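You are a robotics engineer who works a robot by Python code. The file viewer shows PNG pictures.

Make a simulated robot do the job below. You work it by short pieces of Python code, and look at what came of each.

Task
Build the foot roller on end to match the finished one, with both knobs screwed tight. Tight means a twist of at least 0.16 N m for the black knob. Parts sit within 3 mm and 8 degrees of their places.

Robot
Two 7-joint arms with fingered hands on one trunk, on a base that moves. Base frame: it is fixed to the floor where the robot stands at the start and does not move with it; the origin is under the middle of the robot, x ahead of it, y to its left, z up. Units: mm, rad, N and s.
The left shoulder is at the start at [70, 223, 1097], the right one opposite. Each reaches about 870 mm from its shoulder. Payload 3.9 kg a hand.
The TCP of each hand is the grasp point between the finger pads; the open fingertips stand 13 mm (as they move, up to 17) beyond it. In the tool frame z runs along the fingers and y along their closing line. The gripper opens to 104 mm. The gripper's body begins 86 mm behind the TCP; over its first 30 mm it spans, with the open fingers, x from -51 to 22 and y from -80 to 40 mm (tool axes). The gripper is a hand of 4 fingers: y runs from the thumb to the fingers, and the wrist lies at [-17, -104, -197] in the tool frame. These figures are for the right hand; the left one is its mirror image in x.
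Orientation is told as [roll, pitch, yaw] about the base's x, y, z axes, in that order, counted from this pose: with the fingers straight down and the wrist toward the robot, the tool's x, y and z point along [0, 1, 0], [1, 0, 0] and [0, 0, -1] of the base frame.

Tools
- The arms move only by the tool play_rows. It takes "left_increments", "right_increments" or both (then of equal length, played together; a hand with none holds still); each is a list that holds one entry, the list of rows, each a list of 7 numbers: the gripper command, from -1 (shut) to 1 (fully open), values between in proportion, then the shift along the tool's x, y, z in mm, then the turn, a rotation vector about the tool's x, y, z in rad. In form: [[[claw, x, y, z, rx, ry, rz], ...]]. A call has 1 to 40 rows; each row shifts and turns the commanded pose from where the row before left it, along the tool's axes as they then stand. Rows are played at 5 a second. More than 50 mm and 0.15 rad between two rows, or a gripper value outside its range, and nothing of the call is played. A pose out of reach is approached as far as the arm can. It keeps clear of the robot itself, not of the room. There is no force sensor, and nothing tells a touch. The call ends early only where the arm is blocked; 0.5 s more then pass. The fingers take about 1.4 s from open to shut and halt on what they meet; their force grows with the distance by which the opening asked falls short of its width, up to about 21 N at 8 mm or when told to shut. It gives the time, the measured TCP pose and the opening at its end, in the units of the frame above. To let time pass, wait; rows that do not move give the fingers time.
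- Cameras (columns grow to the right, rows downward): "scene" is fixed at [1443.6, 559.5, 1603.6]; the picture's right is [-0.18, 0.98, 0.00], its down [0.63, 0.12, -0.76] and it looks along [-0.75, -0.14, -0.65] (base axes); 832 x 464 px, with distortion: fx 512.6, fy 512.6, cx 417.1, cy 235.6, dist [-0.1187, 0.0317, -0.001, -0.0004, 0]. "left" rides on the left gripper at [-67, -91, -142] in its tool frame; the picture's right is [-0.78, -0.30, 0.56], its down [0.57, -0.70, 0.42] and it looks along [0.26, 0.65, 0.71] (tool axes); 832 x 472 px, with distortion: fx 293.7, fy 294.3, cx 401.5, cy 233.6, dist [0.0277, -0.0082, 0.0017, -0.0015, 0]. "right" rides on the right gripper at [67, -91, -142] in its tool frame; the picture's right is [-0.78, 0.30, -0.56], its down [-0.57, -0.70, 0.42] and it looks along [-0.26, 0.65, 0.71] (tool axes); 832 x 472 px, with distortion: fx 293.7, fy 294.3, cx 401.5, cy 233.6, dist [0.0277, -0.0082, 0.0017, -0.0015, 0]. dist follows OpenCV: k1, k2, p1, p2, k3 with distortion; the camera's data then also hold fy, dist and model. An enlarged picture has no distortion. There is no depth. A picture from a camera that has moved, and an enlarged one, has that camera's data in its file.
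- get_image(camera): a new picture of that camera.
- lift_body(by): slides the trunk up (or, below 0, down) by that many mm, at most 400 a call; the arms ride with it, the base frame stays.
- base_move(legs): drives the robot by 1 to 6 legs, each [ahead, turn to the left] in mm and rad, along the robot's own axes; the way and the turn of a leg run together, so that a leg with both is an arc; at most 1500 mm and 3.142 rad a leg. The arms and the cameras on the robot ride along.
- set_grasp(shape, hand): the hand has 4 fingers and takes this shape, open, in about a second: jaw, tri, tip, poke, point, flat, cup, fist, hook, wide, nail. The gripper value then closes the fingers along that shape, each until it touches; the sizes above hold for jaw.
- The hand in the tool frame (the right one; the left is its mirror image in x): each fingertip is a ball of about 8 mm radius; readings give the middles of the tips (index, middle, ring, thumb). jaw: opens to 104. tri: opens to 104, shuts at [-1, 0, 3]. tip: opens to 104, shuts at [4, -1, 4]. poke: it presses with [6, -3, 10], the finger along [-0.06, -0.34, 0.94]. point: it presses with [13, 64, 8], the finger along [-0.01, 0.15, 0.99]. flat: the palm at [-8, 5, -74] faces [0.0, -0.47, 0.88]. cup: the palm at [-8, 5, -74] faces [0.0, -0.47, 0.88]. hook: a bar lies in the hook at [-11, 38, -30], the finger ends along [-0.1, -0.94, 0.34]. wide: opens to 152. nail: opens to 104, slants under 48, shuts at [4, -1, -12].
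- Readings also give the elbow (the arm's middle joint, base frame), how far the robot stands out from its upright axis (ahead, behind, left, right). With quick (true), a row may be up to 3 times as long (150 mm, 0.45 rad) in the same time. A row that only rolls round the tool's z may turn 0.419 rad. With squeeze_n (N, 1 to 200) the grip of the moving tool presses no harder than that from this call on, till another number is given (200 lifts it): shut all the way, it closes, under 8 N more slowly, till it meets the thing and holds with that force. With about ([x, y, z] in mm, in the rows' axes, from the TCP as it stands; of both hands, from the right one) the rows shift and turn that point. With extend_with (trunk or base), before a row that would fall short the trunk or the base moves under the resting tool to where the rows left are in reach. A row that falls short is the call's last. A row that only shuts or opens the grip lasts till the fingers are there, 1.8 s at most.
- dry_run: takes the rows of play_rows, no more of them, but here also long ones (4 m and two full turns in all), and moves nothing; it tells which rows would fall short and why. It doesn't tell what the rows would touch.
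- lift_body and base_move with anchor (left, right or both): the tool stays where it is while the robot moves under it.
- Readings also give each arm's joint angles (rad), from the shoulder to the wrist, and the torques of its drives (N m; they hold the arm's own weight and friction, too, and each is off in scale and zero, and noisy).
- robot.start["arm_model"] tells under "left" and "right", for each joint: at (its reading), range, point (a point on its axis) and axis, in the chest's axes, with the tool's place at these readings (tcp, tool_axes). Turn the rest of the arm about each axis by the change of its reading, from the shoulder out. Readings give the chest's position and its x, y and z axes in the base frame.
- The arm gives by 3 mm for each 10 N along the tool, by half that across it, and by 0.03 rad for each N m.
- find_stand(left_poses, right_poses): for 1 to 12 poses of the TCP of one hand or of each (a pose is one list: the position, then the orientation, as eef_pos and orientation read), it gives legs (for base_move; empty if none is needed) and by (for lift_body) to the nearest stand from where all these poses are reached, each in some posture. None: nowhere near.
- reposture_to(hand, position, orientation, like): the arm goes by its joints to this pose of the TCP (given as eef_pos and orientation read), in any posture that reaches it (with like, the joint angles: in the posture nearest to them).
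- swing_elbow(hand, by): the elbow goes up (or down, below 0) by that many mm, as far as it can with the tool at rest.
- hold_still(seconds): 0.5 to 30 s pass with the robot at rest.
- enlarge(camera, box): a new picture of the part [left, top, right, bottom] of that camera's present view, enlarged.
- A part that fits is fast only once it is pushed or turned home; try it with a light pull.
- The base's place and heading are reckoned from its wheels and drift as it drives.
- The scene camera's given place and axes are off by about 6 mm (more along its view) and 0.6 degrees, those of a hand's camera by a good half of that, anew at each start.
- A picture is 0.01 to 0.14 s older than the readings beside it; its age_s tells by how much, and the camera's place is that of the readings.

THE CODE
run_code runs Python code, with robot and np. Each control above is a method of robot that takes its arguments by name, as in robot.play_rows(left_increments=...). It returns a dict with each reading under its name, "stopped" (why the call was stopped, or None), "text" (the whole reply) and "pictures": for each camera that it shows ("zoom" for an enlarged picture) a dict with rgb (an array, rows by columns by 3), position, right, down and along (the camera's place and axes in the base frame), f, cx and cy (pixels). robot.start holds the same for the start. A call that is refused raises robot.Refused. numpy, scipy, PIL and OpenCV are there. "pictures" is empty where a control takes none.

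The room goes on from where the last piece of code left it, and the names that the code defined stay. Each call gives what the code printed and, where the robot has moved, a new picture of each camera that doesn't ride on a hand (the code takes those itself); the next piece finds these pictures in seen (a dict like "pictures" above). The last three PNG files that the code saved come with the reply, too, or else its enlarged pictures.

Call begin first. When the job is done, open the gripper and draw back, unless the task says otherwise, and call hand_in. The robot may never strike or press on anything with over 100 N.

Request:
begin()

```text
The code runs in /workdir/runs/start0.
time_s: 0.0
left_eef_pos: [374.3, 477.4, 1065.9]
left_orientation: [0.001, 0.0, 0.0]
left_gripper_width: 103.8
left_shape: jaw
left_fingertips: [[-11.7, 58.7, 3.0], [10.9, 60.3, 3.7], [34.5, 60.2, 0.1], [-0.2, -60.0, 1.7]]
left_joint angles: [0.023, 0.988, 0.913, 2.269, 1.312, -2.009, 0.23]
left_joint torques: [5.71, 12.9, 3.94, 0.77, -0.36, 0.5, 0.1]
left_elbow: [94.1, 480.2, 956.9]
right_eef_pos: [505.0, 1.0, 1083.9]
right_orientation: [0.001, 0.0, -0.001]
right_gripper_width: 103.6
right_shape: jaw
right_fingertips: [[12.3, 58.6, 2.8], [-11.0, 60.3, 3.6], [-34.6, 58.8, 0.1], [0.0, -60.1, 1.0]]
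right_joint angles: [1.337, 0.679, -0.756, 2.124, 1.019, -1.991, 1.401]
right_joint torques: [14.78, 3.32, 7.07, -0.68, -1.25, 0.08, 0.1]
right_elbow: [364.3, -313.7, 1098.2]
trunk travel left (down, up): [-550.0, 390.0]
robot x, y, heading: [-0.1, -1.5, 0.001]
stands out: [582.0, 235.0, 546.0, 385.0]
chest position: [-0.9, 1.0, 1097.1]
chest axes: [[1.0, 0.0, -0.0001], [0.0, 1.0, -0.0001], [0.0001, 0.0001, 1.0]]
at 0 s; pictures: scene
```

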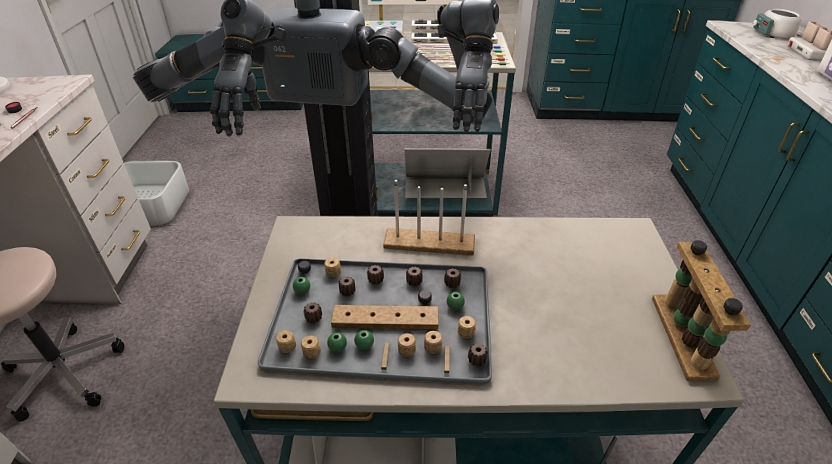

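```python
from PIL import Image
import json
print({k:v for k,v in robot.start.items() if k not in ('pictures','text')})
def save(p,name):
    Image.fromarray(p['rgb']).save(name)
for n,b in [('a',[250,240,510,390]),('b',[630,225,790,395]),('c',[360,160,500,270])]:
    r=robot.enlarge(camera='scene',box=b)
    p=r['pictures']['zoom']
    print(p['rgb'].shape,{k:v for k,v in p.items() if k!='rgb'})
    save(p,n+'.png')
```

```text
{'stopped': None, 'time_s': 0.0, 'left_eef_pos': [374.3, 477.4, 1065.9], 'left_orientation': [0.001, 0.0, 0.0], 'left_gripper_width': 103.8, 'left_shape': 'jaw', 'left_fingertips': [[-11.7, 58.7, 3.0], [10.9, 60.3, 3.7], [34.5, 60.2, 0.1], [-0.2, -60.0, 1.7]], 'left_joint angles': [0.023, 0.988, 0.913, 2.269, 1.312, -2.009, 0.23], 'left_joint torques': [5.71, 12.9, 3.94, 0.77, -0.36, 0.5, 0.1], 'left_elbow': [94.1, 480.2, 956.9], 'right_eef_pos': [505.0, 1.0, 1083.9], 'right_orientation': [0.001, 0.0, -0.001], 'right_gripper_width': 103.6, 'right_shape': 'jaw', 'right_fingertips': [[12.3, 58.6, 2.8], [-11.0, 60.3, 3.6], [-34.6, 58.8, 0.1], [0.0, -60.1, 1.0]], 'right_joint angles': [1.337, 0.679, -0.756, 2.124, 1.019, -1.991, 1.401], 'right_joint torques': [14.78, 3.32, 7.07, -0.68, -1.25, 0.08, 0.1], 'right_elbow': [364.3, -313.7, 1098.2], 'trunk travel left (down, up)': [-550.0, 390.0], 'robot x, y, heading': [-0.1, -1.5, 0.001], 'stands out': [582.0, 235.0, 546.0, 385.0], 'chest position': [-0.9, 1.0, 1097.1], 'chest axes': [[1.0, 0.0, -0.0001], [0.0, 1.0, -0.0001], [0.0001, 0.0001, 1.0]], 'arm_model': {'left': {'at': [0.02251, 0.98821, 0.91228, 2.26945, 1.31301, -2.00922, 0.23073], 'range': [[-1.15192, 2.96706], [-0.40143, 2.56563], [-2.56563, 2.56563], [0.03491, 2.51327], [-2.86234, 2.86234], [-2.00713, 2.00713], [-3.00197, 3.00197]], 'point':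 [[69.8, 153.4, 0.1], [70.3, 222.9, 0.1], [71.8, 295.3, -47.6], [93.3, 477.2, -138.8], [154.1, 481.9, -43.6], [269.2, 493.9, 166.4], [302.3, 493.9, 122.4]], 'axis': [[0.0, -0.9553, -0.2957], [0.9997, -0.0067, 0.0217], [-0.0175, -0.835, 0.5499], [0.7995, -0.3419, -0.4938], [-0.4484, 0.207, -0.8695], [-0.1825, -0.9735, -0.1376], [-0.6019, -0.0001, 0.7986]], 'slides': [False, False, False, False, False, False, False], 'tcp': [373.7, 477.1, -30.2], 'tool_axes': [[-0.0001, 1.0, 0.0001], [1.0, 0.0001, 0.0001], [0.0001, 0.0001, -1.0]]}, 'right': {'at': [1.3364, 0.67841, -0.75538, 2.12337, 1.01875, -1.99072, 1.40063], 'range': [[-1.15192, 2.96706], [-0.40143, 2.56563], [-2.56563, 2.56563], [0.03491, 2.51327], [-2.86234, 2.86234], [-2.00713, 2.00713], [-3.00197, 3.00197]], 'point': [[69.8, -153.7, 0.1], [89.8, -218.5, 15.1], [168.2, -254.7, 6.7], [363.6, -315.2, 0.0], [379.8, -215.1, 49.9], [400.2, -17.0, 183.5], [433.3, -17.0, 139.6]], 'axis': [[0.0, -0.9554, 0.2954], [-0.2321, -0.2873, -0.9293], [0.9039, -0.4167, -0.0969], [-0.1025, -0.4309, 0.8966], [-0.121, 0.9, 0.4187], [0.7869, -0.1702, 0.5931], [0.6018, -0.0006, -0.7986]], 'slides': [False, False, False, False, False, False, False], 'tcp': [504.6, -0.3, -13.0], 'tool_axes': [[0.0011, 1.0, 0.0001], [1.0, -0.0011, 0.0], [0.0, 0.0001, -1.0]]}}}
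(461, 832, 3) {'position': array([1443.6,  559.5, 1603.6]), 'right': array([-0.1797,  0.9837,  0.    ]), 'down': array([ 0.6349,  0.116 , -0.7638]), 'along': array([-0.7514, -0.1372, -0.6454]), 'f': 1535.6, 'cx': 530.9, 'cy': -13.4, 'age_s': 0.073}
(461, 832, 3) {'position': array([1443.6,  559.5, 1603.6]), 'right': array([-0.1797,  0.9837,  0.    ]), 'down': array([ 0.6349,  0.116 , -0.7638]), 'along': array([-0.7514, -0.1372, -0.6454]), 'f': 1291.5, 'cx': -350.8, 'cy': 27.4, 'age_s': 0.073}
(461, 832, 3) {'position': array([1443.6,  559.5, 1603.6]), 'right': array([-0.1797,  0.9837,  0.    ]), 'down': array([ 0.6349,  0.116 , -0.7638]), 'along': array([-0.7514, -0.1372, -0.6454]), 'f': 2136.0, 'cx': 361.7, 'cy': 316.6, 'age_s': 0.073}
at 0 s; pictures: a.png, b.png, c.png
```

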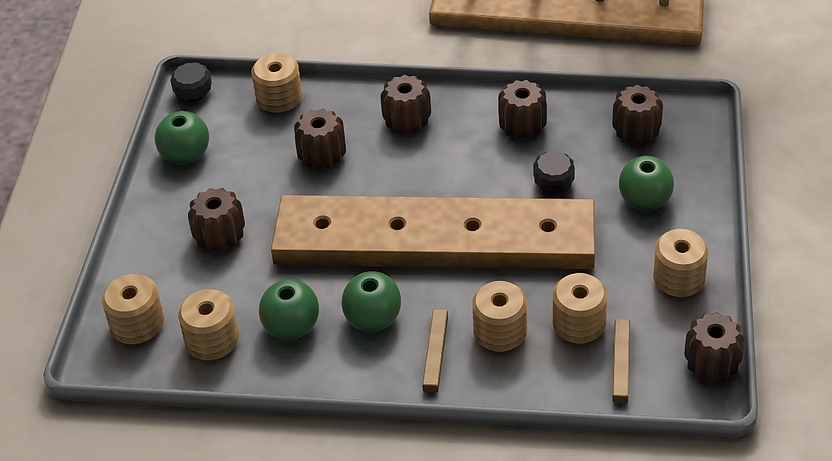

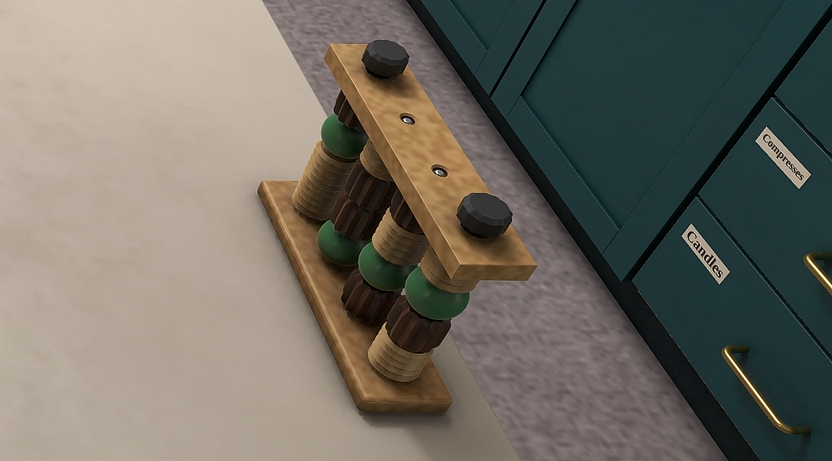

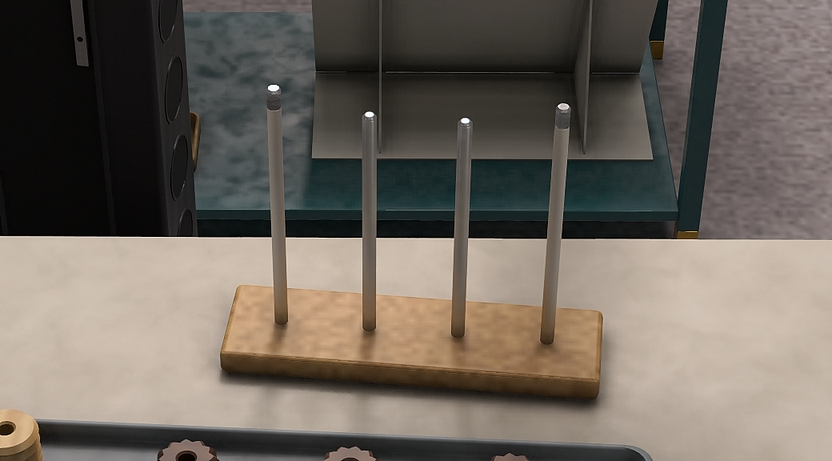

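```python
for c in ['left','right']:
    r=robot.get_image(camera=c)
    p=r['pictures'][c]
    print(p['rgb'].shape,{k:v for k,v in p.items() if k!='rgb'})
    save(p,c+'.png')
r=robot.enlarge(camera='scene',box=[650,260,760,380]); save(r['pictures']['zoom'],'a.png')
print(robot.start['text'][:3000])
```

```text
(472, 832, 3) {'position': array([ 283.6,  410.7, 1208.6]), 'right': array([-0.2962, -0.776 , -0.557 ]), 'down': array([-0.701 ,  0.5727, -0.425 ]), 'along': array([ 0.6487,  0.2645, -0.7136]), 'f': 293.7, 'cx': 401.5, 'cy': 233.6, 'fy': 294.3, 'dist': array([ 0.0277, -0.0082,  0.0017, -0.0015,  0.    ]), 'model': 'radial', 'age_s': 0.035}
(472, 832, 3) {'position': array([ 414.6,   67.6, 1226.7]), 'right': array([ 0.2958, -0.7765,  0.5563]), 'down': array([-0.7024, -0.5715, -0.4243]), 'along': array([ 0.6474, -0.2653, -0.7145]), 'f': 293.7, 'cx': 401.5, 'cy': 233.6, 'fy': 294.3, 'dist': array([ 0.0277, -0.0082,  0.0017, -0.0015,  0.    ]), 'model': 'radial', 'age_s': 0.042}
time_s: 0.0
left_eef_pos: [374.3, 477.4, 1065.9]
left_orientation: [0.001, 0.0, 0.0]
left_gripper_width: 103.8
left_shape: jaw
left_fingertips: [[-11.7, 58.7, 3.0], [10.9, 60.3, 3.7], [34.5, 60.2, 0.1], [-0.2, -60.0, 1.7]]
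left_joint angles: [0.023, 0.988, 0.913, 2.269, 1.312, -2.009, 0.23]
left_joint torques: [5.71, 12.9, 3.94, 0.77, -0.36, 0.5, 0.1]
left_elbow: [94.1, 480.2, 956.9]
right_eef_pos: [505.0, 1.0, 1083.9]
right_orientation: [0.001, 0.0, -0.001]
right_gripper_width: 103.6
right_shape: jaw
right_fingertips: [[12.3, 58.6, 2.8], [-11.0, 60.3, 3.6], [-34.6, 58.8, 0.1], [0.0, -60.1, 1.0]]
right_joint angles: [1.337, 0.679, -0.756, 2.124, 1.019, -1.991, 1.401]
right_joint torques: [14.78, 3.32, 7.07, -0.68, -1.25, 0.08, 0.1]
right_elbow: [364.3, -313.7, 1098.2]
trunk travel left (down, up): [-550.0, 390.0]
robot x, y, heading: [-0.1, -1.5, 0.001]
stands out: [582.0, 235.0, 546.0, 385.0]
chest position: [-0.9, 1.0, 1097.1]
chest axes: [[1.0, 0.0, -0.0001], [0.0, 1.0, -0.0001], [0.0001, 0.0001, 1.0]]
at 0 s; pictures: left.png, right.png, a.png
```

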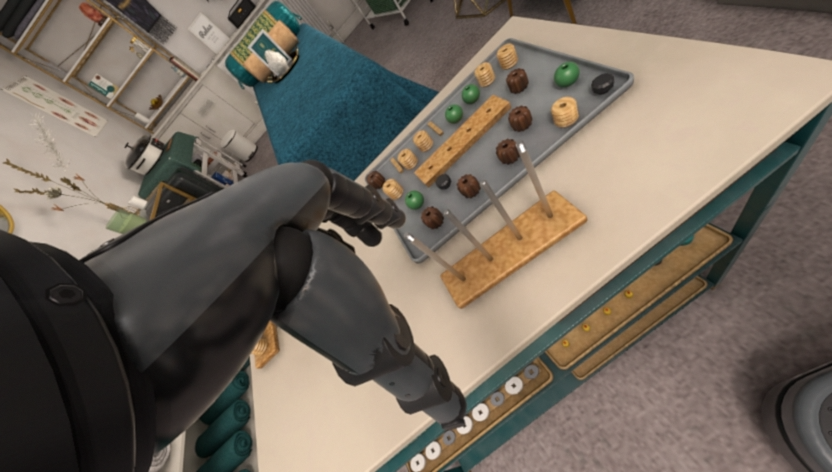

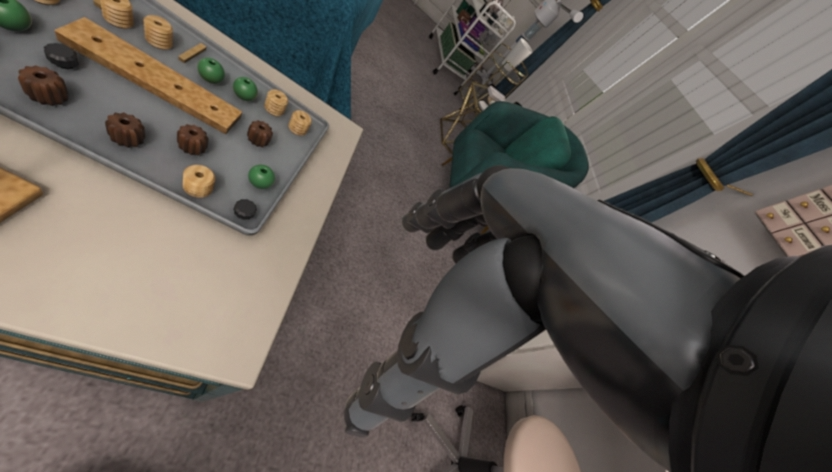

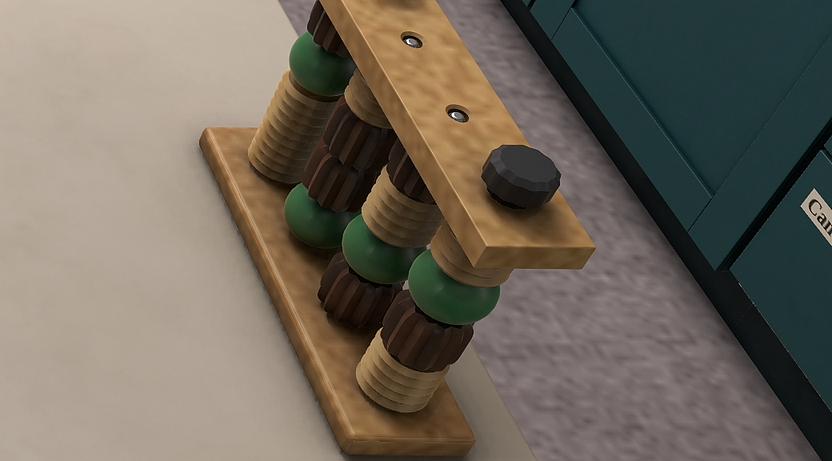

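```python
import cv2, time
from scipy.spatial.transform import Rotation as Rot
def Kof(p):
    return np.array([[p['f'],0,p['cx']],[0,p.get('fy',p['f']),p['cy']],[0,0,1.]])
def Dof(p): return np.array(p.get('dist',np.zeros(5)),float)
def Rof(p): return np.array([p['right'],p['down'],p['along']],float).T
def ray(p,uv):
    n=cv2.undistortPointsIter(np.array([[uv]],float),Kof(p),Dof(p),None,None,(cv2.TERM_CRITERIA_COUNT|cv2.TERM_CRITERIA_EPS,50,1e-9))[0,0]
    d=Rof(p)@np.array([n[0],n[1],1.]); return np.array(p['position'],float),d/np.linalg.norm(d)
def onz(p,uv,z):
    o,d=ray(p,uv); return o+d*(z-o[2])/d[2]
def proj(p,X):
    X=np.atleast_2d(np.array(X,float)); Xc=(X-np.array(p['position']))@Rof(p)
    return cv2.projectPoints(Xc,np.zeros(3),np.zeros(3),Kof(p),Dof(p))[0][:,0]
def tri(obs):
    A=np.zeros((3,3));b=np.zeros(3);rs=[]
    for p,uv in obs:
        o,d=ray(p,uv);M=np.eye(3)-np.outer(d,d);A+=M;b+=M@o;rs.append((o,M))
    X=np.linalg.solve(A,b)
    return X,[round(float(np.linalg.norm(M@(X-o))),1) for o,M in rs]
np.set_printoptions(precision=2,suppress=True,linewidth=160)
S0=robot.get_image(camera='scene')['pictures']['scene']
L0=robot.get_image(camera='left')['pictures']['left']
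R0=robot.get_image(camera='right')['pictures']['right']
za=robot.enlarge(camera='scene',box=[250,240,510,390])['pictures']['zoom']
zb=robot.enlarge(camera='scene',box=[630,225,790,395])['pictures']['zoom']
zc=robot.enlarge(camera='scene',box=[360,160,500,270])['pictures']['zoom']
print('table corner near right',tri([(S0,(277,216)),(L0,(831,62)),(R0,(253,387))]))
print('table corner far right',tri([(S0,(215,402)),(L0,(512,17)),(R0,(363,128))]))
print('rod tops',tri([(zc,(274,89)),(L0,(521,146))]),tri([(zc,(369,114)),(L0,(484,182))]),tri([(zc,(465,121)),(L0,(447,212))]),tri([(zc,(563,106)),(L0,(410,236))]))
print('rod bots',tri([(zc,(281,321)),(L0,(549,214))]),tri([(zc,(369,328)),(L0,(519,236))]),tri([(zc,(458,334)),(L0,(490,258))]),tri([(zc,(547,341)),(L0,(462,279))]))
print('knob',tri([(za,(191,75)),(L0,(602,81)),(R0,(245,207))]))
```

```text
table corner near right (array([478.55,  10.6 , 785.63]), [0.6, 13.7, 14.0])
table corner far right (array([1018.65,   99.96,  779.41]), [3.6, 0.9, 4.0])
rod tops (array([512.23, 341.95, 956.3 ]), [0.4, 0.4]) (array([511.04, 393.09, 945.78]), [0.1, 0.1]) (array([507.67, 445.26, 945.41]), [0.4, 0.4]) (array([501.3 , 495.73, 956.99]), [0.4, 0.4])
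rod bots (array([517.11, 342.05, 797.24]), [0.4, 0.4]) (array([513.67, 393.43, 796.84]), [0.6, 0.6]) (array([509.26, 445.79, 796.49]), [0.1, 0.1]) (array([505.28, 498.42, 796.07]), [1.4, 1.4])
knob (array([658.47, 153.77, 802.46]), [0.9, 1.5, 1.2])
at 0 s; pictures: 011_zoom.png, 012_zoom.png, 013_zoom.png
```

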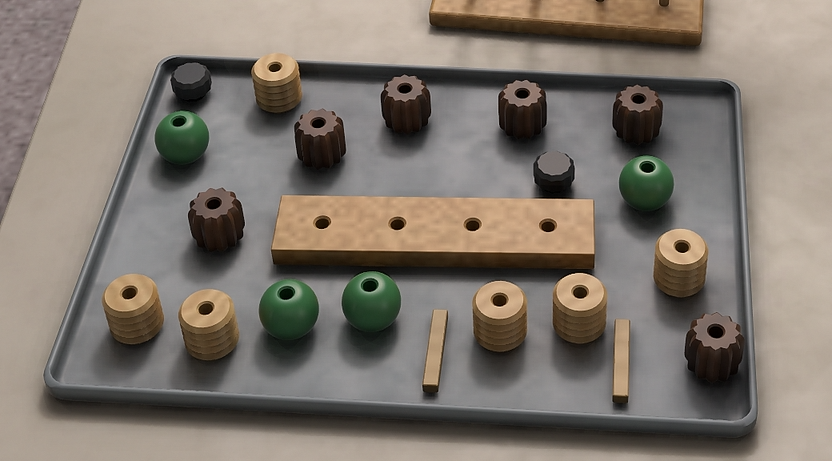

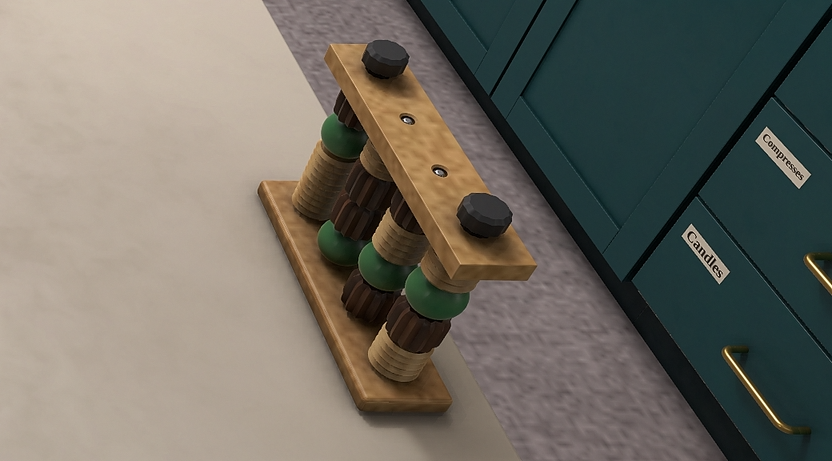

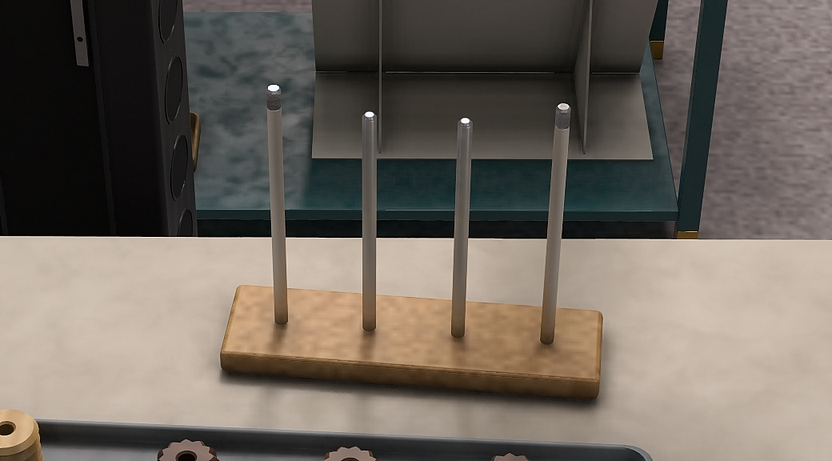

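```python
for uv in [(277,216),(650,218),(742,403),(215,402)]: print('table',onz(S0,uv,780))
parts={'W1':(275,67),'D1':(405,88),'D2':(522,93),'D3':(638,98),'G1':(179,121),'D4':(318,122),'G2':(647,167),'D5':(213,203),'W2':(682,246),
'W3':(129,292),'W4':(205,308),'G3':(287,293),'G4':(370,285),'W5':(499,300),'W6':(580,292),'D6':(716,331)}
P0={k:onz(za,v,818) for k,v in parts.items()}
for k,v in P0.items(): print(k,v)
print('K',onz(za,(191,75),801),onz(za,(554,164),801))
for uv in [(322,222),(397,223),(472,224),(548,225),(281,196),(594,200),(594,254),(272,249)]: print('board',onz(za,uv,797))
print(tri([(za,(275,67)),(L0,(565,102)),(R0,(199,175))]))
poses=[[P0[k][0],P0[k][1],800,0,0,0] for k in ['W3','D6','W5','W1','D3']]+[[510,342,980,0,0,0],[505,498,980,0,0,0]]
r=robot.find_stand(left_poses=poses); print(r['text'])
```

```text
table [472.52   7.51 780.  ]
table [302.29 981.63 780.  ]
table [ 854.33 1071.19  780.  ]
table [1018.34  104.16  780.  ]
W1 [654.77 221.31 818.  ]
D1 [659.23 322.19 818.  ]
D2 [648.95 407.78 818.  ]
D3 [638.87 492.04 818.  ]
G1 [721.53 170.73 818.  ]
D4 [704.56 269.23 818.  ]
G2 [705.8  506.92 818.  ]
D5 [791.86 220.97 818.  ]
W2 [772.22 538.39 818.  ]
W3 [873.99 193.37 818.  ]
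W4 [877.39 245.66 818.  ]
G3 [856.54 293.34 818.  ]
G4 [840.71 344.02 818.  ]
W5 [837.61 428.16 818.  ]
W6 [821.98 478.04 818.  ]
D6 [836.95 566.61 818.  ]
K [657.64 154.04 801.  ] [698.85 440.25 801.  ]
board [777.55 291.61 797.  ]
board [769.14 342.66 797.  ]
board [760.74 393.64 797.  ]
board [752.23 445.22 797.  ]
board [759.65 256.61 797.  ]
board [723.92 472.93 797.  ]
board [771.89 480.15 797.  ]
board [806.76 265.07 797.  ]
(array([653.17, 218.81, 818.84]), [2.8, 3.9, 2.0])
legs: [[0.0, 1.107], [167.7, 0.0], [0.0, -1.63]]
by: -100.0
at 0 s; pictures: scene
```

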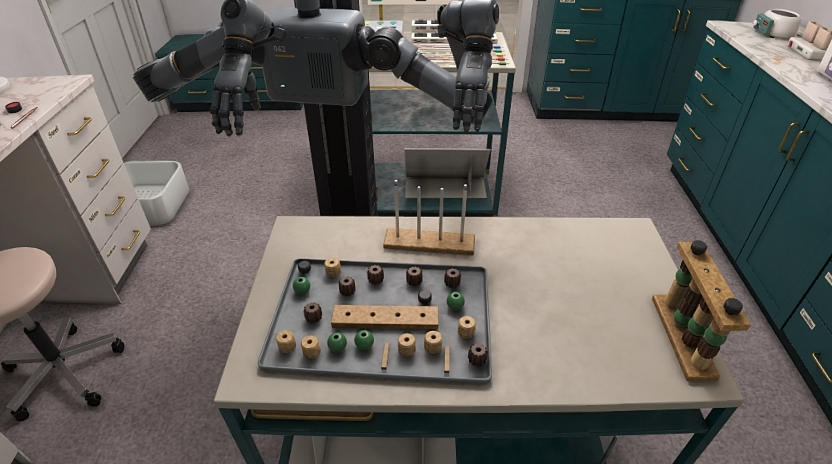

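```python
for z in (0,100,200,300):
    print(z,[onz(L0,uv,z) for uv in [(764,410),(790,378),(828,366),(775,460)]])
AM=robot.start['arm_model']
def fk(hand,q):
    m=AM[hand];R=np.eye(3);t=np.zeros(3);pts=[]
    for i in range(7):
        a=np.array(m['axis'][i]);a=a/np.linalg.norm(a);p=np.array(m['point'][i])
        Ri=Rot.from_rotvec(a*(q[i]-m['at'][i])).as_matrix()
        pts.append(R@p+t)
        t=t+R@(p-Ri@p);R=R@Ri
    return R@np.array(m['tcp'])+t, R@np.array(m['tool_axes']).T, pts
RB=np.array([[0,1,0],[1,0,0],[0,0,-1.]]).T
def Rtool(o): return Rot.from_euler('xyz',o).as_matrix()@RB
def eul(R): return Rot.from_matrix(R@RB.T).as_euler('xyz')
print(fk('left',AM['left']['at']))
r=robot.enlarge(camera='left',box=[560,236,832,472]); save(r['pictures']['zoom'],'a.png')
r=robot.enlarge(camera='scene',box=[230,0,560,240]); save(r['pictures']['zoom'],'b.png')
```

```text
0 [array([195.62, 158.96,   0.  ]), array([231.47,  64.42,   0.  ]), array([225.26, -12.53,  -0.  ]), array([110.75, 218.26,   0.  ])]
100 [array([202.9 , 179.79, 100.  ]), array([235.79,  93.07, 100.  ]), array([230.09,  22.49, 100.  ]), array([125.05, 234.18, 100.  ])]
200 [array([210.18, 200.62, 200.  ]), array([240.1 , 121.72, 200.  ]), array([234.91,  57.51, 200.  ]), array([139.35, 250.11, 200.  ])]
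300 [array([217.46, 221.45, 300.  ]), array([244.41, 150.37, 300.  ]), array([239.74,  92.53, 300.  ]), array([153.65, 266.03, 300.  ])]
(array([373.7, 477.1, -30.2]), array([[-0.,  1.,  0.],
       [ 1.,  0.,  0.],
       [ 0.,  0., -1.]]), [array([ 69.8, 153.4,   0.1]), array([ 70.3, 222.9,   0.1]), array([ 71.8, 295.3, -47.6]), array([  93.3,  477.2, -138.8]), array([154.1, 481.9, -43.6]), array([269.2, 493.9, 166.4]), array([302.3, 493.9, 122.4])])
at 0 s; pictures: a.png, b.png
```

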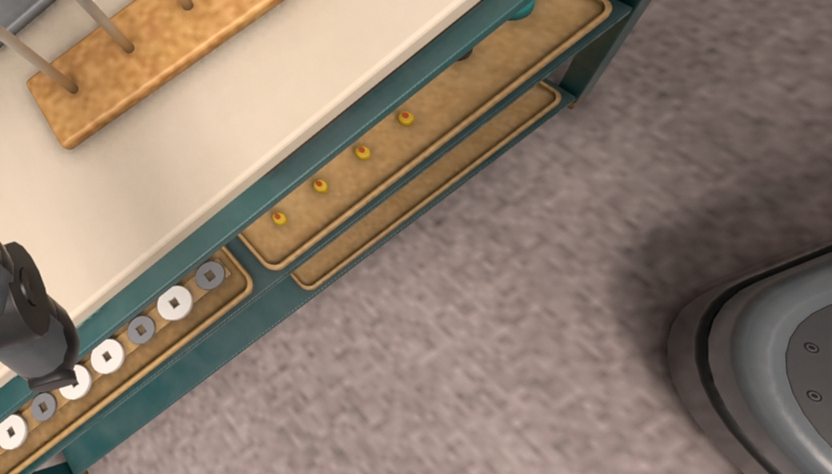

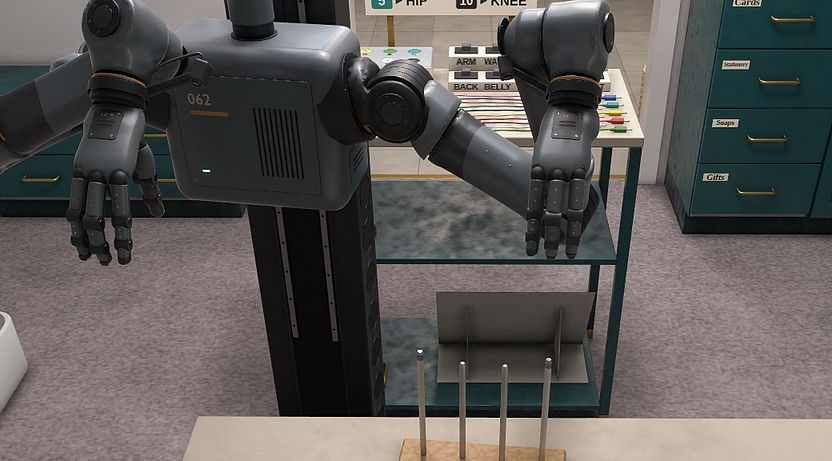

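```python
from scipy.optimize import least_squares
def ik(hand,pos,R,q0=None,w=0.02):
    m=AM[hand];rg=np.array(m['range']);mid=rg.mean(1);half=(rg[:,1]-rg[:,0])/2
    if q0 is None: q0=np.array(m['at'])
    q0=np.clip(q0,rg[:,0]+1e-3,rg[:,1]-1e-3)
    def f(q):
        p,Rq,_=fk(hand,q)
        return np.r_[(p-pos)/10,Rot.from_matrix(Rq@R.T).as_rotvec()*20,w*10*((q-mid)/half)**3]
    s=least_squares(f,q0,bounds=(rg[:,0],rg[:,1]),max_nfev=40)
    p,Rq,pts=fk(hand,s.x)
    return s.x,np.linalg.norm(p-pos)+200*Rot.from_matrix(Rq@R.T).magnitude(),np.min(np.minimum(s.x-rg[:,0],rg[:,1]-s.x)),pts[3]
th=0.173;U=np.array([np.cos(th),np.sin(th)]);V=np.array([-np.sin(th),np.cos(th)])
def uv(p): return np.array([p[:2]@U,p[:2]@V])
for k,v in P0.items(): print(k,uv(v))
t0=time.time()
su,sv,h=170,60,1097
for h in (1050,1150):
  print('h',h)
  for name,p,z in [('W3',P0['W3'],800),('W4',P0['W4'],800),('D6',P0['D6'],800),('K1',np.array([657,154.]),795),('D3',P0['D3'],800),('r1',np.array([512,342.]),1000),('r4',np.array([505,498.]),1000)]:
    a=uv(p)-[su,sv]
    out=[]
    for yaw in (-0.8,-0.4,0,0.4):
        q,e,mg,el=ik('left',np.array([a[0],a[1],z-h]),Rtool([0,0,yaw]))
        out.append((yaw,round(e,1),round(mg,2)))
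    print(name,a,out)
print(time.time()-t0)
```

```text
W1 [683.09 105.29]
D1 [704.86 203.9 ]
D2 [709.46 289.98]
D3 [714.03 374.72]
G1 [740.15  43.98]
D4 [740.39 143.93]
G2 [782.53 377.86]
D5 [818.07  81.36]
W2 [853.37 397.42]
W3 [894.23  40.04]
W4 [906.58  90.96]
G3 [894.25 141.52]
G4 [887.38 194.17]
W5 [898.81 277.59]
W6 [892.   329.41]
D6 [921.99 414.08]
h 1050
W3 [724.23 -19.96] [(-0.8, np.float64(0.0), np.float64(0.9)), (-0.4, np.float64(0.0), np.float64(0.89)), (0, np.float64(0.0), np.float64(0.84)), (0.4, np.float64(0.0), np.float64(0.69))]
W4 [736.58  30.96] [(-0.8, np.float64(0.0), np.float64(0.94)), (-0.4, np.float64(0.0), np.float64(0.97)), (0, np.float64(0.0), np.float64(0.89)), (0.4, np.float64(0.0), np.float64(0.71))]
D6 [751.99 354.08] [(-0.8, np.float64(1.5), np.float64(0.34)), (-0.4, np.float64(0.0), np.float64(0.97)), (0, np.float64(0.0), np.float64(0.97)), (0.4, np.float64(0.0), np.float64(0.83))]
K1 [503.7  -21.39] [(-0.8, np.float64(0.0), np.float64(0.37)), (-0.4, np.float64(0.0), np.float64(0.35)), (0, np.float64(0.1), np.float64(0.36)), (0.4, np.float64(0.0), np.float64(0.43))]
D3 [544.03 314.72] [(-0.8, np.float64(0.0), np.float64(0.54)), (-0.4, np.float64(0.0), np.float64(0.41)), (0, np.float64(0.0), np.float64(0.33)), (0.4, np.float64(0.0), np.float64(0.31))]
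r1 [393.23 188.76] [(-0.8, np.float64(0.1), np.float64(0.01)), (-0.4, np.float64(21.6), np.float64(0.0)), (0, np.float64(59.1), np.float64(0.0)), (0.4, np.float64(59.3), np.float64(0.0))]
r4 [413.19 343.64] [(-0.8, np.float64(0.1), np.float64(0.29)), (-0.4, np.float64(0.0), np.float64(0.14)), (0, np.float64(0.1), np.float64(0.03)), (0.4, np.float64(2.3), np.float64(0.0))]
h 1150
W3 [724.23 -19.96] [(-0.8, np.float64(0.0), np.float64(0.76)), (-0.4, np.float64(0.0), np.float64(0.75)), (0, np.float64(0.0), np.float64(0.7)), (0.4, np.float64(0.0), np.float64(0.57))]
W4 [736.58  30.96] [(-0.8, np.float64(0.0), np.float64(0.79)), (-0.4, np.float64(0.0), np.float64(0.83)), (0, np.float64(0.0), np.float64(0.79)), (0.4, np.float64(0.0), np.float64(0.68))]
D6 [751.99 354.08] [(-0.8, np.float64(19.2), np.float64(0.33)), (-0.4, np.float64(0.0), np.float64(0.76)), (0, np.float64(0.0), np.float64(0.99)), (0.4, np.float64(0.0), np.float64(1.0))]
K1 [503.7  -21.39] [(-0.8, np.float64(0.0), np.float64(0.52)), (-0.4, np.float64(0.0), np.float64(0.51)), (0, np.float64(0.0), np.float64(0.55)), (0.4, np.float64(0.0), np.float64(0.41))]
D3 [544.03 314.72] [(-0.8, np.float64(0.0), np.float64(0.66)), (-0.4, np.float64(0.0), np.float64(0.53)), (0, np.float64(0.0), np.float64(0.48)), (0.4, np.float64(0.0), np.float64(0.47))]
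r1 [393.23 188.76] [(-0.8, np.float64(19.9), np.float64(0.0)), (-0.4, np.float64(67.0), np.float64(0.0)), (0, np.float64(82.7), np.float64(0.0)), (0.4, np.float64(85.6), np.float64(0.0))]
r4 [413.19 343.64] [(-0.8, np.float64(0.0), np.float64(0.19)), (-0.4, np.float64(0.1), np.float64(0.04)), (0, np.float64(13.2), np.float64(0.0)), (0.4, np.float64(28.2), np.float64(0.0))]
9.234890937805176
at 0 s; pictures: none, as the robot has not moved
```

```python
for su,sv in ((60,0),(100,0),(130,0)):
 for h in (980,1060):
  print('su',su,'h',h)
  for name,p,z in [('W3',P0['W3'],800),('D6',P0['D6'],800),('D3',P0['D3'],800),('r1',np.array([512,342.]),1000),('r4',np.array([505,498.]),1000)]:
    a=uv(p)-[su,sv]
    out=[]
    for yaw in (-0.8,-0.4,0,0.4):
        q,e,mg,el=ik('left',np.array([a[0],a[1],z-h]),Rtool([0,0,yaw]))
        out.append(f"{yaw}: e{e:.0f} m{mg:.2f} q4 {q[3]:.2f} q6 {q[5]:.2f} elz {el[2]+h:.0f}")
    print('  ',name,a,out)
```

```text
su 60 h 980
   W3 [834.23  40.04] ['-0.8: e45 m0.33 q4 0.36 q6 -0.92 elz 995', '-0.4: e22 m0.33 q4 0.37 q6 -0.84 elz 996', '0: e16 m0.33 q4 0.37 q6 -0.87 elz 997', '0.4: e29 m0.33 q4 0.37 q6 -0.99 elz 996']
   D6 [861.99 414.08] ['-0.8: e118 m0.33 q4 0.36 q6 -1.00 elz 991', '-0.4: e83 m0.33 q4 0.36 q6 -0.86 elz 990', '0: e58 m0.33 q4 0.37 q6 -0.76 elz 991', '0.4: e48 m0.33 q4 0.37 q6 -0.76 elz 991']
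   D3 [654.03 374.72] ['-0.8: e0 m0.70 q4 1.38 q6 -1.31 elz 927', '-0.4: e0 m0.83 q4 1.60 q6 -1.17 elz 921', '0: e0 m0.78 q4 1.73 q6 -1.13 elz 941', '0.4: e0 m0.67 q4 1.76 q6 -1.34 elz 928']
   r1 [503.23 248.76] ['-0.8: e0 m0.47 q4 2.04 q6 -1.33 elz 1050', '-0.4: e0 m0.33 q4 2.19 q6 -1.30 elz 1064', '0: e0 m0.23 q4 2.28 q6 -1.40 elz 1082', '0.4: e0 m0.33 q4 2.17 q6 -1.34 elz 1163']
   r4 [523.19 403.64] ['-0.8: e0 m0.53 q4 1.65 q6 -1.48 elz 1045', '-0.4: e0 m0.67 q4 1.82 q6 -1.33 elz 1052', '0: e0 m0.56 q4 1.95 q6 -1.31 elz 1063', '0.4: e0 m0.46 q4 2.06 q6 -1.40 elz 1086']
su 60 h 1060
   W3 [834.23  40.04] ['-0.8: e51 m0.33 q4 0.36 q6 -0.80 elz 1039', '-0.4: e28 m0.33 q4 0.37 q6 -0.70 elz 1039', '0: e22 m0.33 q4 0.37 q6 -0.73 elz 1040', '0.4: e35 m0.33 q4 0.36 q6 -0.86 elz 1039']
   D6 [861.99 414.08] ['-0.8: e124 m0.33 q4 0.36 q6 -0.89 elz 1037', '-0.4: e90 m0.33 q4 0.36 q6 -0.74 elz 1035', '0: e65 m0.33 q4 0.37 q6 -0.63 elz 1035', '0.4: e55 m0.33 q4 0.36 q6 -0.63 elz 1034']
   D3 [654.03 374.72] ['-0.8: e0 m0.80 q4 1.35 q6 -1.21 elz 973', '-0.4: e0 m0.95 q4 1.56 q6 -1.05 elz 968', '0: e0 m0.84 q4 1.67 q6 -1.09 elz 956', '0.4: e0 m0.79 q4 1.71 q6 -1.22 elz 973']
   r1 [503.23 248.76] ['-0.8: e0 m0.35 q4 2.16 q6 -1.30 elz 1064', '-0.4: e0 m0.21 q4 2.30 q6 -1.17 elz 1110', '0: e0 m0.13 q4 2.39 q6 -1.33 elz 1116', '0.4: e0 m0.10 q4 2.42 q6 -1.54 elz 1140']
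   r4 [523.19 403.64] ['-0.8: e0 m0.65 q4 1.77 q6 -1.36 elz 1086', '-0.4: e0 m0.57 q4 1.94 q6 -1.21 elz 1094', '0: e0 m0.44 q4 2.07 q6 -1.20 elz 1104', '0.4: e0 m0.37 q4 2.14 q6 -1.34 elz 1120']
su 100 h 980
   W3 [794.23  40.04] ['-0.8: e6 m0.33 q4 0.37 q6 -1.03 elz 998', '-0.4: e0 m0.78 q4 0.81 q6 -1.00 elz 974', '0: e0 m0.80 q4 0.86 q6 -1.09 elz 978', '0.4: e0 m0.62 q4 0.66 q6 -1.22 elz 989']
   D6 [821.99 414.08] ['-0.8: e81 m0.33 q4 0.36 q6 -1.11 elz 993', '-0.4: e45 m0.33 q4 0.36 q6 -0.97 elz 993', '0: e19 m0.33 q4 0.37 q6 -0.88 elz 995', '0.4: e9 m0.33 q4 0.37 q6 -0.88 elz 996']
   D3 [614.03 374.72] ['-0.8: e0 m0.73 q4 1.58 q6 -1.28 elz 926', '-0.4: e0 m0.74 q4 1.77 q6 -1.13 elz 931', '0: e0 m0.62 q4 1.89 q6 -1.15 elz 938', '0.4: e0 m0.58 q4 1.93 q6 -1.32 elz 943']
   r1 [463.23 248.76] ['-0.8: e0 m0.37 q4 2.15 q6 -1.34 elz 1046', '-0.4: e0 m0.26 q4 2.26 q6 -1.24 elz 1078', '0: e0 m0.14 q4 2.37 q6 -1.41 elz 1079', '0.4: e0 m0.20 q4 2.32 q6 -1.40 elz 1150']
   r4 [483.19 403.64] ['-0.8: e0 m0.52 q4 1.76 q6 -1.49 elz 1040', '-0.4: e0 m0.58 q4 1.93 q6 -1.42 elz 1026', '0: e0 m0.45 q4 2.06 q6 -1.43 elz 1030', '0.4: e0 m0.38 q4 2.13 q6 -1.56 elz 1041']
su 100 h 1060
   W3 [794.23  40.04] ['-0.8: e11 m0.33 q4 0.37 q6 -0.90 elz 1041', '-0.4: e0 m0.69 q4 0.73 q6 -0.87 elz 1019', '0: e0 m0.72 q4 0.77 q6 -0.98 elz 1017', '0.4: e0 m0.49 q4 0.53 q6 -1.08 elz 1033']
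   D6 [821.99 414.08] ['-0.8: e87 m0.33 q4 0.36 q6 -1.00 elz 1038', '-0.4: e51 m0.33 q4 0.36 q6 -0.85 elz 1037', '0: e25 m0.33 q4 0.37 q6 -0.74 elz 1038', '0.4: e14 m0.33 q4 0.37 q6 -0.74 elz 1039']
   D3 [614.03 374.72] ['-0.8: e0 m0.83 q4 1.55 q6 -1.18 elz 971', '-0.4: e0 m0.77 q4 1.74 q6 -1.03 elz 971', '0: e0 m0.68 q4 1.84 q6 -1.11 elz 954', '0.4: e0 m0.64 q4 1.87 q6 -1.25 elz 970']
   r1 [463.23 248.76] ['-0.8: e0 m0.25 q4 2.27 q6 -1.14 elz 1112', '-0.4: e0 m0.12 q4 2.39 q6 -1.14 elz 1118', '0: e0 m0.04 q4 2.47 q6 -1.23 elz 1147', '0.4: e0 m0.00 q4 2.51 q6 -1.80 elz 1065']
   r4 [483.19 403.64] ['-0.8: e0 m0.63 q4 1.89 q6 -1.38 elz 1077', '-0.4: e0 m0.45 q4 2.07 q6 -1.34 elz 1054', '0: e0 m0.32 q4 2.20 q6 -1.38 elz 1052', '0.4: e0 m0.25 q4 2.26 q6 -1.48 elz 1075']
su 130 h 980
   W3 [764.23  40.04] ['-0.8: e0 m0.87 q4 0.90 q6 -1.06 elz 968', '-0.4: e0 m0.96 q4 1.11 q6 -1.02 elz 969', '0: e0 m0.87 q4 1.14 q6 -1.13 elz 982', '0.4: e0 m0.71 q4 1.02 q6 -1.30 elz 998']
   D6 [791.99 414.08] ['-0.8: e55 m0.33 q4 0.36 q6 -1.20 elz 995', '-0.4: e18 m0.33 q4 0.36 q6 -1.06 elz 995', '0: e0 m0.64 q4 0.67 q6 -1.03 elz 968', '0.4: e0 m0.76 q4 0.80 q6 -1.12 elz 953']
   D3 [584.03 374.72] ['-0.8: e0 m0.74 q4 1.71 q6 -1.27 elz 925', '-0.4: e0 m0.62 q4 1.89 q6 -1.10 elz 937', '0: e0 m0.51 q4 2.01 q6 -1.10 elz 956', '0.4: e0 m0.47 q4 2.04 q6 -1.33 elz 945']
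   r1 [433.23 248.76] ['-0.8: e0 m0.31 q4 2.21 q6 -1.33 elz 1046', '-0.4: e0 m0.18 q4 2.34 q6 -1.37 elz 1042', '0: e0 m0.12 q4 2.39 q6 -1.41 elz 1079', '0.4: e0 m0.11 q4 2.40 q6 -1.53 elz 1120']
   r4 [453.19 403.64] ['-0.8: e0 m0.43 q4 1.85 q6 -1.57 elz 1010', '-0.4: e0 m0.50 q4 2.01 q6 -1.47 elz 1009', '0: e0 m0.37 q4 2.14 q6 -1.49 elz 1012', '0.4: e0 m0.30 q4 2.21 q6 -1.61 elz 1028']
su 130 h 1060
   W3 [764.23  40.04] ['-0.8: e0 m0.80 q4 0.83 q6 -0.95 elz 1012', '-0.4: e0 m0.91 q4 1.06 q6 -0.90 elz 1013', '0: e0 m0.85 q4 1.06 q6 -1.06 elz 1008', '0.4: e0 m0.75 q4 0.93 q6 -1.24 elz 1022']
   D6 [791.99 414.08] ['-0.8: e60 m0.33 q4 0.36 q6 -1.09 elz 1039', '-0.4: e23 m0.33 q4 0.36 q6 -0.94 elz 1039', '0: e0 m0.52 q4 0.56 q6 -0.89 elz 1019', '0.4: e0 m0.67 q4 0.70 q6 -0.99 elz 997']
   D3 [584.03 374.72] ['-0.8: e0 m0.83 q4 1.68 q6 -1.17 elz 968', '-0.4: e0 m0.66 q4 1.86 q6 -1.02 elz 972', '0: e0 m0.56 q4 1.95 q6 -1.09 elz 960', '0.4: e0 m0.53 q4 1.98 q6 -1.30 elz 955']
   r1 [433.23 248.76] ['-0.8: e0 m0.17 q4 2.35 q6 -1.19 elz 1097', '-0.4: e0 m0.03 q4 2.48 q6 -1.26 elz 1082', '0: e3 m0.00 q4 2.51 q6 -1.20 elz 1159', '0.4: e25 m0.00 q4 2.51 q6 -2.01 elz 1022']
   r4 [453.19 403.64] ['-0.8: e0 m0.54 q4 1.98 q6 -1.43 elz 1061', '-0.4: e0 m0.36 q4 2.15 q6 -1.37 elz 1042', '0: e0 m0.24 q4 2.28 q6 -1.39 elz 1048', '0.4: e0 m0.17 q4 2.34 q6 -1.49 elz 1074']
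at 0 s; pictures: none, as the robot has not moved
```

```python
ST={}
def upd(r):
    global ST
    ST={k:v for k,v in r.items() if k not in('pictures',)}
    if r.get('stopped'): print('STOPPED:',r['stopped'])
    return r
r=upd(robot.base_move(legs=[[0,0.173],[130,0]]))
print(r['text'])
```

```text
time_s: 2.6
left_eef_pos: [415.3, 556.0, 1067.7]
left_orientation: [-0.001, -0.001, 0.171]
left_gripper_width: 103.8
left_shape: jaw
left_fingertips: [[-11.7, 58.7, 3.0], [10.9, 60.3, 3.7], [34.5, 60.2, 0.1], [-0.2, -60.0, 1.7]]
left_joint angles: [0.023, 0.988, 0.911, 2.269, 1.312, -2.009, 0.23]
left_joint torques: [5.83, 12.89, 3.96, 0.83, -0.34, 0.5, 0.09]
left_elbow: [139.9, 508.7, 959.5]
right_eef_pos: [626.4, 107.9, 1083.8]
right_orientation: [0.001, 0.0, 0.169]
right_gripper_width: 103.6
right_shape: jaw
right_fingertips: [[12.3, 58.6, 2.8], [-11.0, 60.3, 3.6], [-35.1, 59.3, 0.5], [0.0, -60.1, 1.0]]
right_joint angles: [1.337, 0.677, -0.756, 2.124, 1.018, -1.991, 1.401]
right_joint torques: [14.7, 3.69, 7.6, -0.05, -1.29, 0.07, 0.11]
right_elbow: [538.0, -225.9, 1097.4]
trunk travel left (down, up): [-550.0, 390.0]
robot x, y, heading: [128.9, 20.8, 0.169]
stands out: [581.0, 243.0, 546.0, 385.0]
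chest position: [128.2, 22.1, 1098.0]
chest axes: [[0.9856, 0.1691, 0.0007], [-0.1691, 0.9856, -0.0001], [-0.0007, 0.0, 1.0]]
at 3 s; pictures: scene
```

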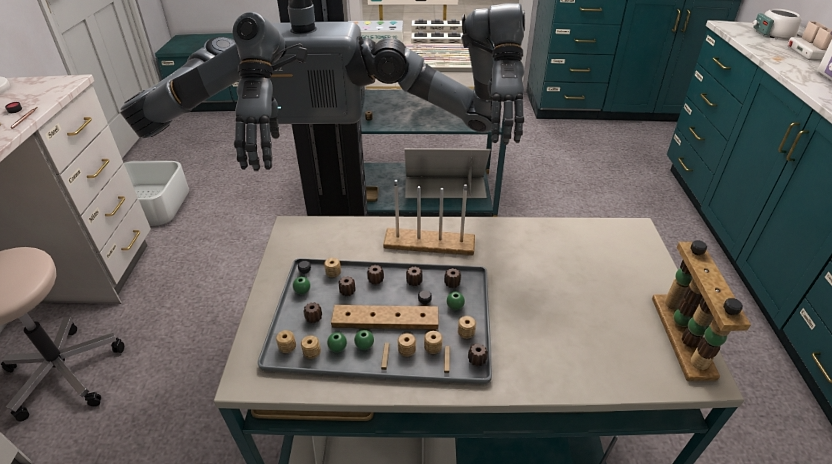

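```python
GR={'left':1.0,'right':1.0}
def pose(hand='left'):
    return np.array(ST[hand+'_eef_pos'],float),Rtool(ST[hand+'_orientation'])
def mkrows(p0,R0,wps,g,step=25,rstep=0.1):
    rows=[];p=p0.copy();R=R0.copy()
    for (p1,R1) in wps:
        p1=np.array(p1,float)
        rv=Rot.from_matrix(R.T@R1).as_rotvec()
        n=max(1,int(np.ceil(max(np.linalg.norm(p1-p)/step,np.linalg.norm(rv)/rstep)-1e-9)))
        d=(p1-p)/n
        for i in range(n):
            rows.append([float(g)]+[float(x) for x in R.T@d]+[float(x) for x in rv/n])
            R=R@Rot.from_rotvec(rv/n).as_matrix()
        p=p1
    return rows
def play(hand,rows,**kw):
    for i in range(0,len(rows),40):
        r=upd(robot.play_rows(**{hand+'_increments':[rows[i:i+40]]},**kw))
        if r.get('stopped'): break
    return r
def TO(o):
    o=np.array(o,float)
    if o.shape==(3,3): return o
    if o.shape==(): return Rtool([0,0,float(o)])
    return Rtool(o)
def go(pos,o=None,hand='left',step=25,rstep=0.1,via=(),**kw):
    p,R=pose(hand); R1=R if o is None else TO(o)
    rows=mkrows(p,R,[(a,TO(b)) for a,b in via]+[(pos,R1)],GR[hand],step,rstep)
    r=play(hand,rows,**kw)
    p,R=pose(hand)
    e=p-np.array(pos);er=Rot.from_matrix(R@R1.T).as_rotvec()
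    if np.linalg.norm(e)>2.5 or np.linalg.norm(er)>0.02: print('  go err',e,er*1000)
    return r
def grip(g,hand='left',n=1,**kw):
    GR[hand]=g
    return play(hand,[[g,0,0,0,0,0,0]]*n,**kw)
def chest():
    return np.array(ST['chest position']),np.array(ST['chest axes']).T
def ikw(hand,pos,o,q0=None,h=None):
    c,Rc=chest();c=c.copy()
    if h is not None:c[2]=h
    q,e,mg,el=ik(hand,Rc.T@(np.array(pos)-c),Rc.T@TO(o),q0)
    return q,e,mg,Rc@el+c
def armpts(hand,q=None,h=None):
    c,Rc=chest();c=c.copy()
    if h is not None:c[2]=h
    if q is None:q=ST[hand+'_joint angles']
    p,R,pts=fk(hand,q)
    return [Rc@x+c for x in pts],Rc@p+c,Rc@R
def st(hand='left'):
    print(hand,np.array(ST[hand+'_eef_pos']),ST[hand+'_orientation'],'w',ST[hand+'_gripper_width'],'q',np.array(ST[hand+'_joint angles']),'el',ST[hand+'_elbow'],'h',ST['chest position'][2])
def pic(c):
    r=robot.get_image(camera=c);return r['pictures'][c]
def zoom(c,box):
    return robot.enlarge(camera=c,box=[int(round(b)) for b in box])['pictures']['zoom']
r=upd(robot.set_grasp(shape='tri',hand='left')); print(r['left_fingertips'])
rows=mkrows(*pose(),[([600,520,1080],TO(0.0))],1)
print(robot.dry_run(left_increments=[rows])['text'])
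go([600,520,1080],0.0);st()
upd(robot.swing_elbow(hand='left',by=200));st()
save(pic('left'),'left.png')
```

```text
[[-11.7, 58.7, 3.0], [10.9, 60.3, 3.7], [30.0, -8.7, -49.0], [-0.2, -60.0, 1.7]]
every row is in reach
left fingertips at the last pose, as now bent (base frame): [[659.0, 507.0, 1077.0], [660.0, 530.0, 1076.0], [592.0, 549.0, 1129.0], [540.0, 519.0, 1079.0]]
  go err [-0.5 -2.4  0.5] [ 3. -2. -3.]
left [ 599.5  517.6 1080.5] [0.003, -0.002, -0.003] w 103.8 q [ 0.45  1.47  0.1   1.9   1.49 -1.48  0.29] el [195.0, 545.1, 1091.5] h 1093.4
left [ 600.   516.4 1078.6] [0.003, -0.003, -0.003] w 103.8 q [ 0.98  1.91 -0.7   1.93  1.82 -1.09  0.26] el [149.0, 527.7, 1205.7] h 1097.5
at 9 s; pictures: scene, left.png
```

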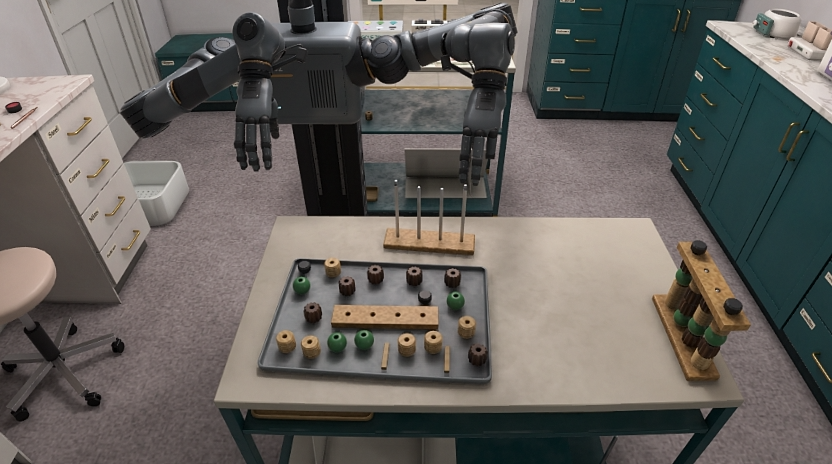

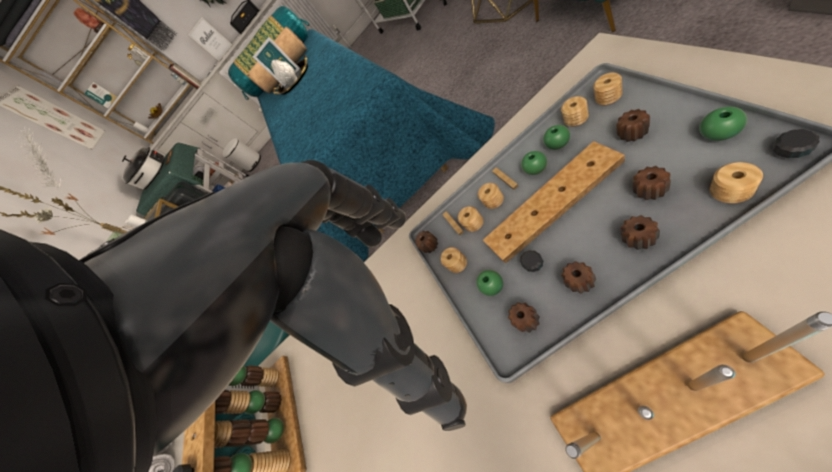

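```python
grip(1.0);st()
play('left',[[1,5,0,0,0,0,0]]);st()
play('left',[[1,-5,0,0,0,0,0]]);st()
z=zoom('left',[460,230,620,340]);save(z,'a.png');print({k:v for k,v in z.items() if k!='rgb'})
z=zoom('left',[560,300,832,472]);save(z,'b.png')
z=zoom('left',[150,340,330,472]);save(z,'c.png')
```

```text
left [ 599.1  517.2 1079.3] [0.003, -0.002, -0.003] w 103.8 q [ 0.98  1.92 -0.7   1.93  1.82 -1.09  0.26] el [150.3, 528.2, 1205.9] h 1097.5
left [ 601.1  525.  1079.4] [0.003, -0.002, -0.003] w 103.8 q [ 0.98  1.91 -0.7   1.92  1.83 -1.09  0.24] el [150.9, 526.1, 1204.9] h 1097.5
left [ 600.   516.4 1079.7] [0.003, -0.003, -0.003] w 103.8 q [ 0.98  1.91 -0.69  1.93  1.82 -1.09  0.26] el [149.7, 524.4, 1207.7] h 1097.5
{'position': array([ 509.2,  450.7, 1222. ]), 'right': array([-0.3 , -0.77, -0.56]), 'down': array([-0.7 ,  0.58, -0.42]), 'along': array([ 0.65,  0.27, -0.71]), 'f': 1271.4, 'cx': -178.8, 'cy': 16.5, 'age_s': 0.047}
at 11 s; pictures: scene, a.png, b.png, c.png
```

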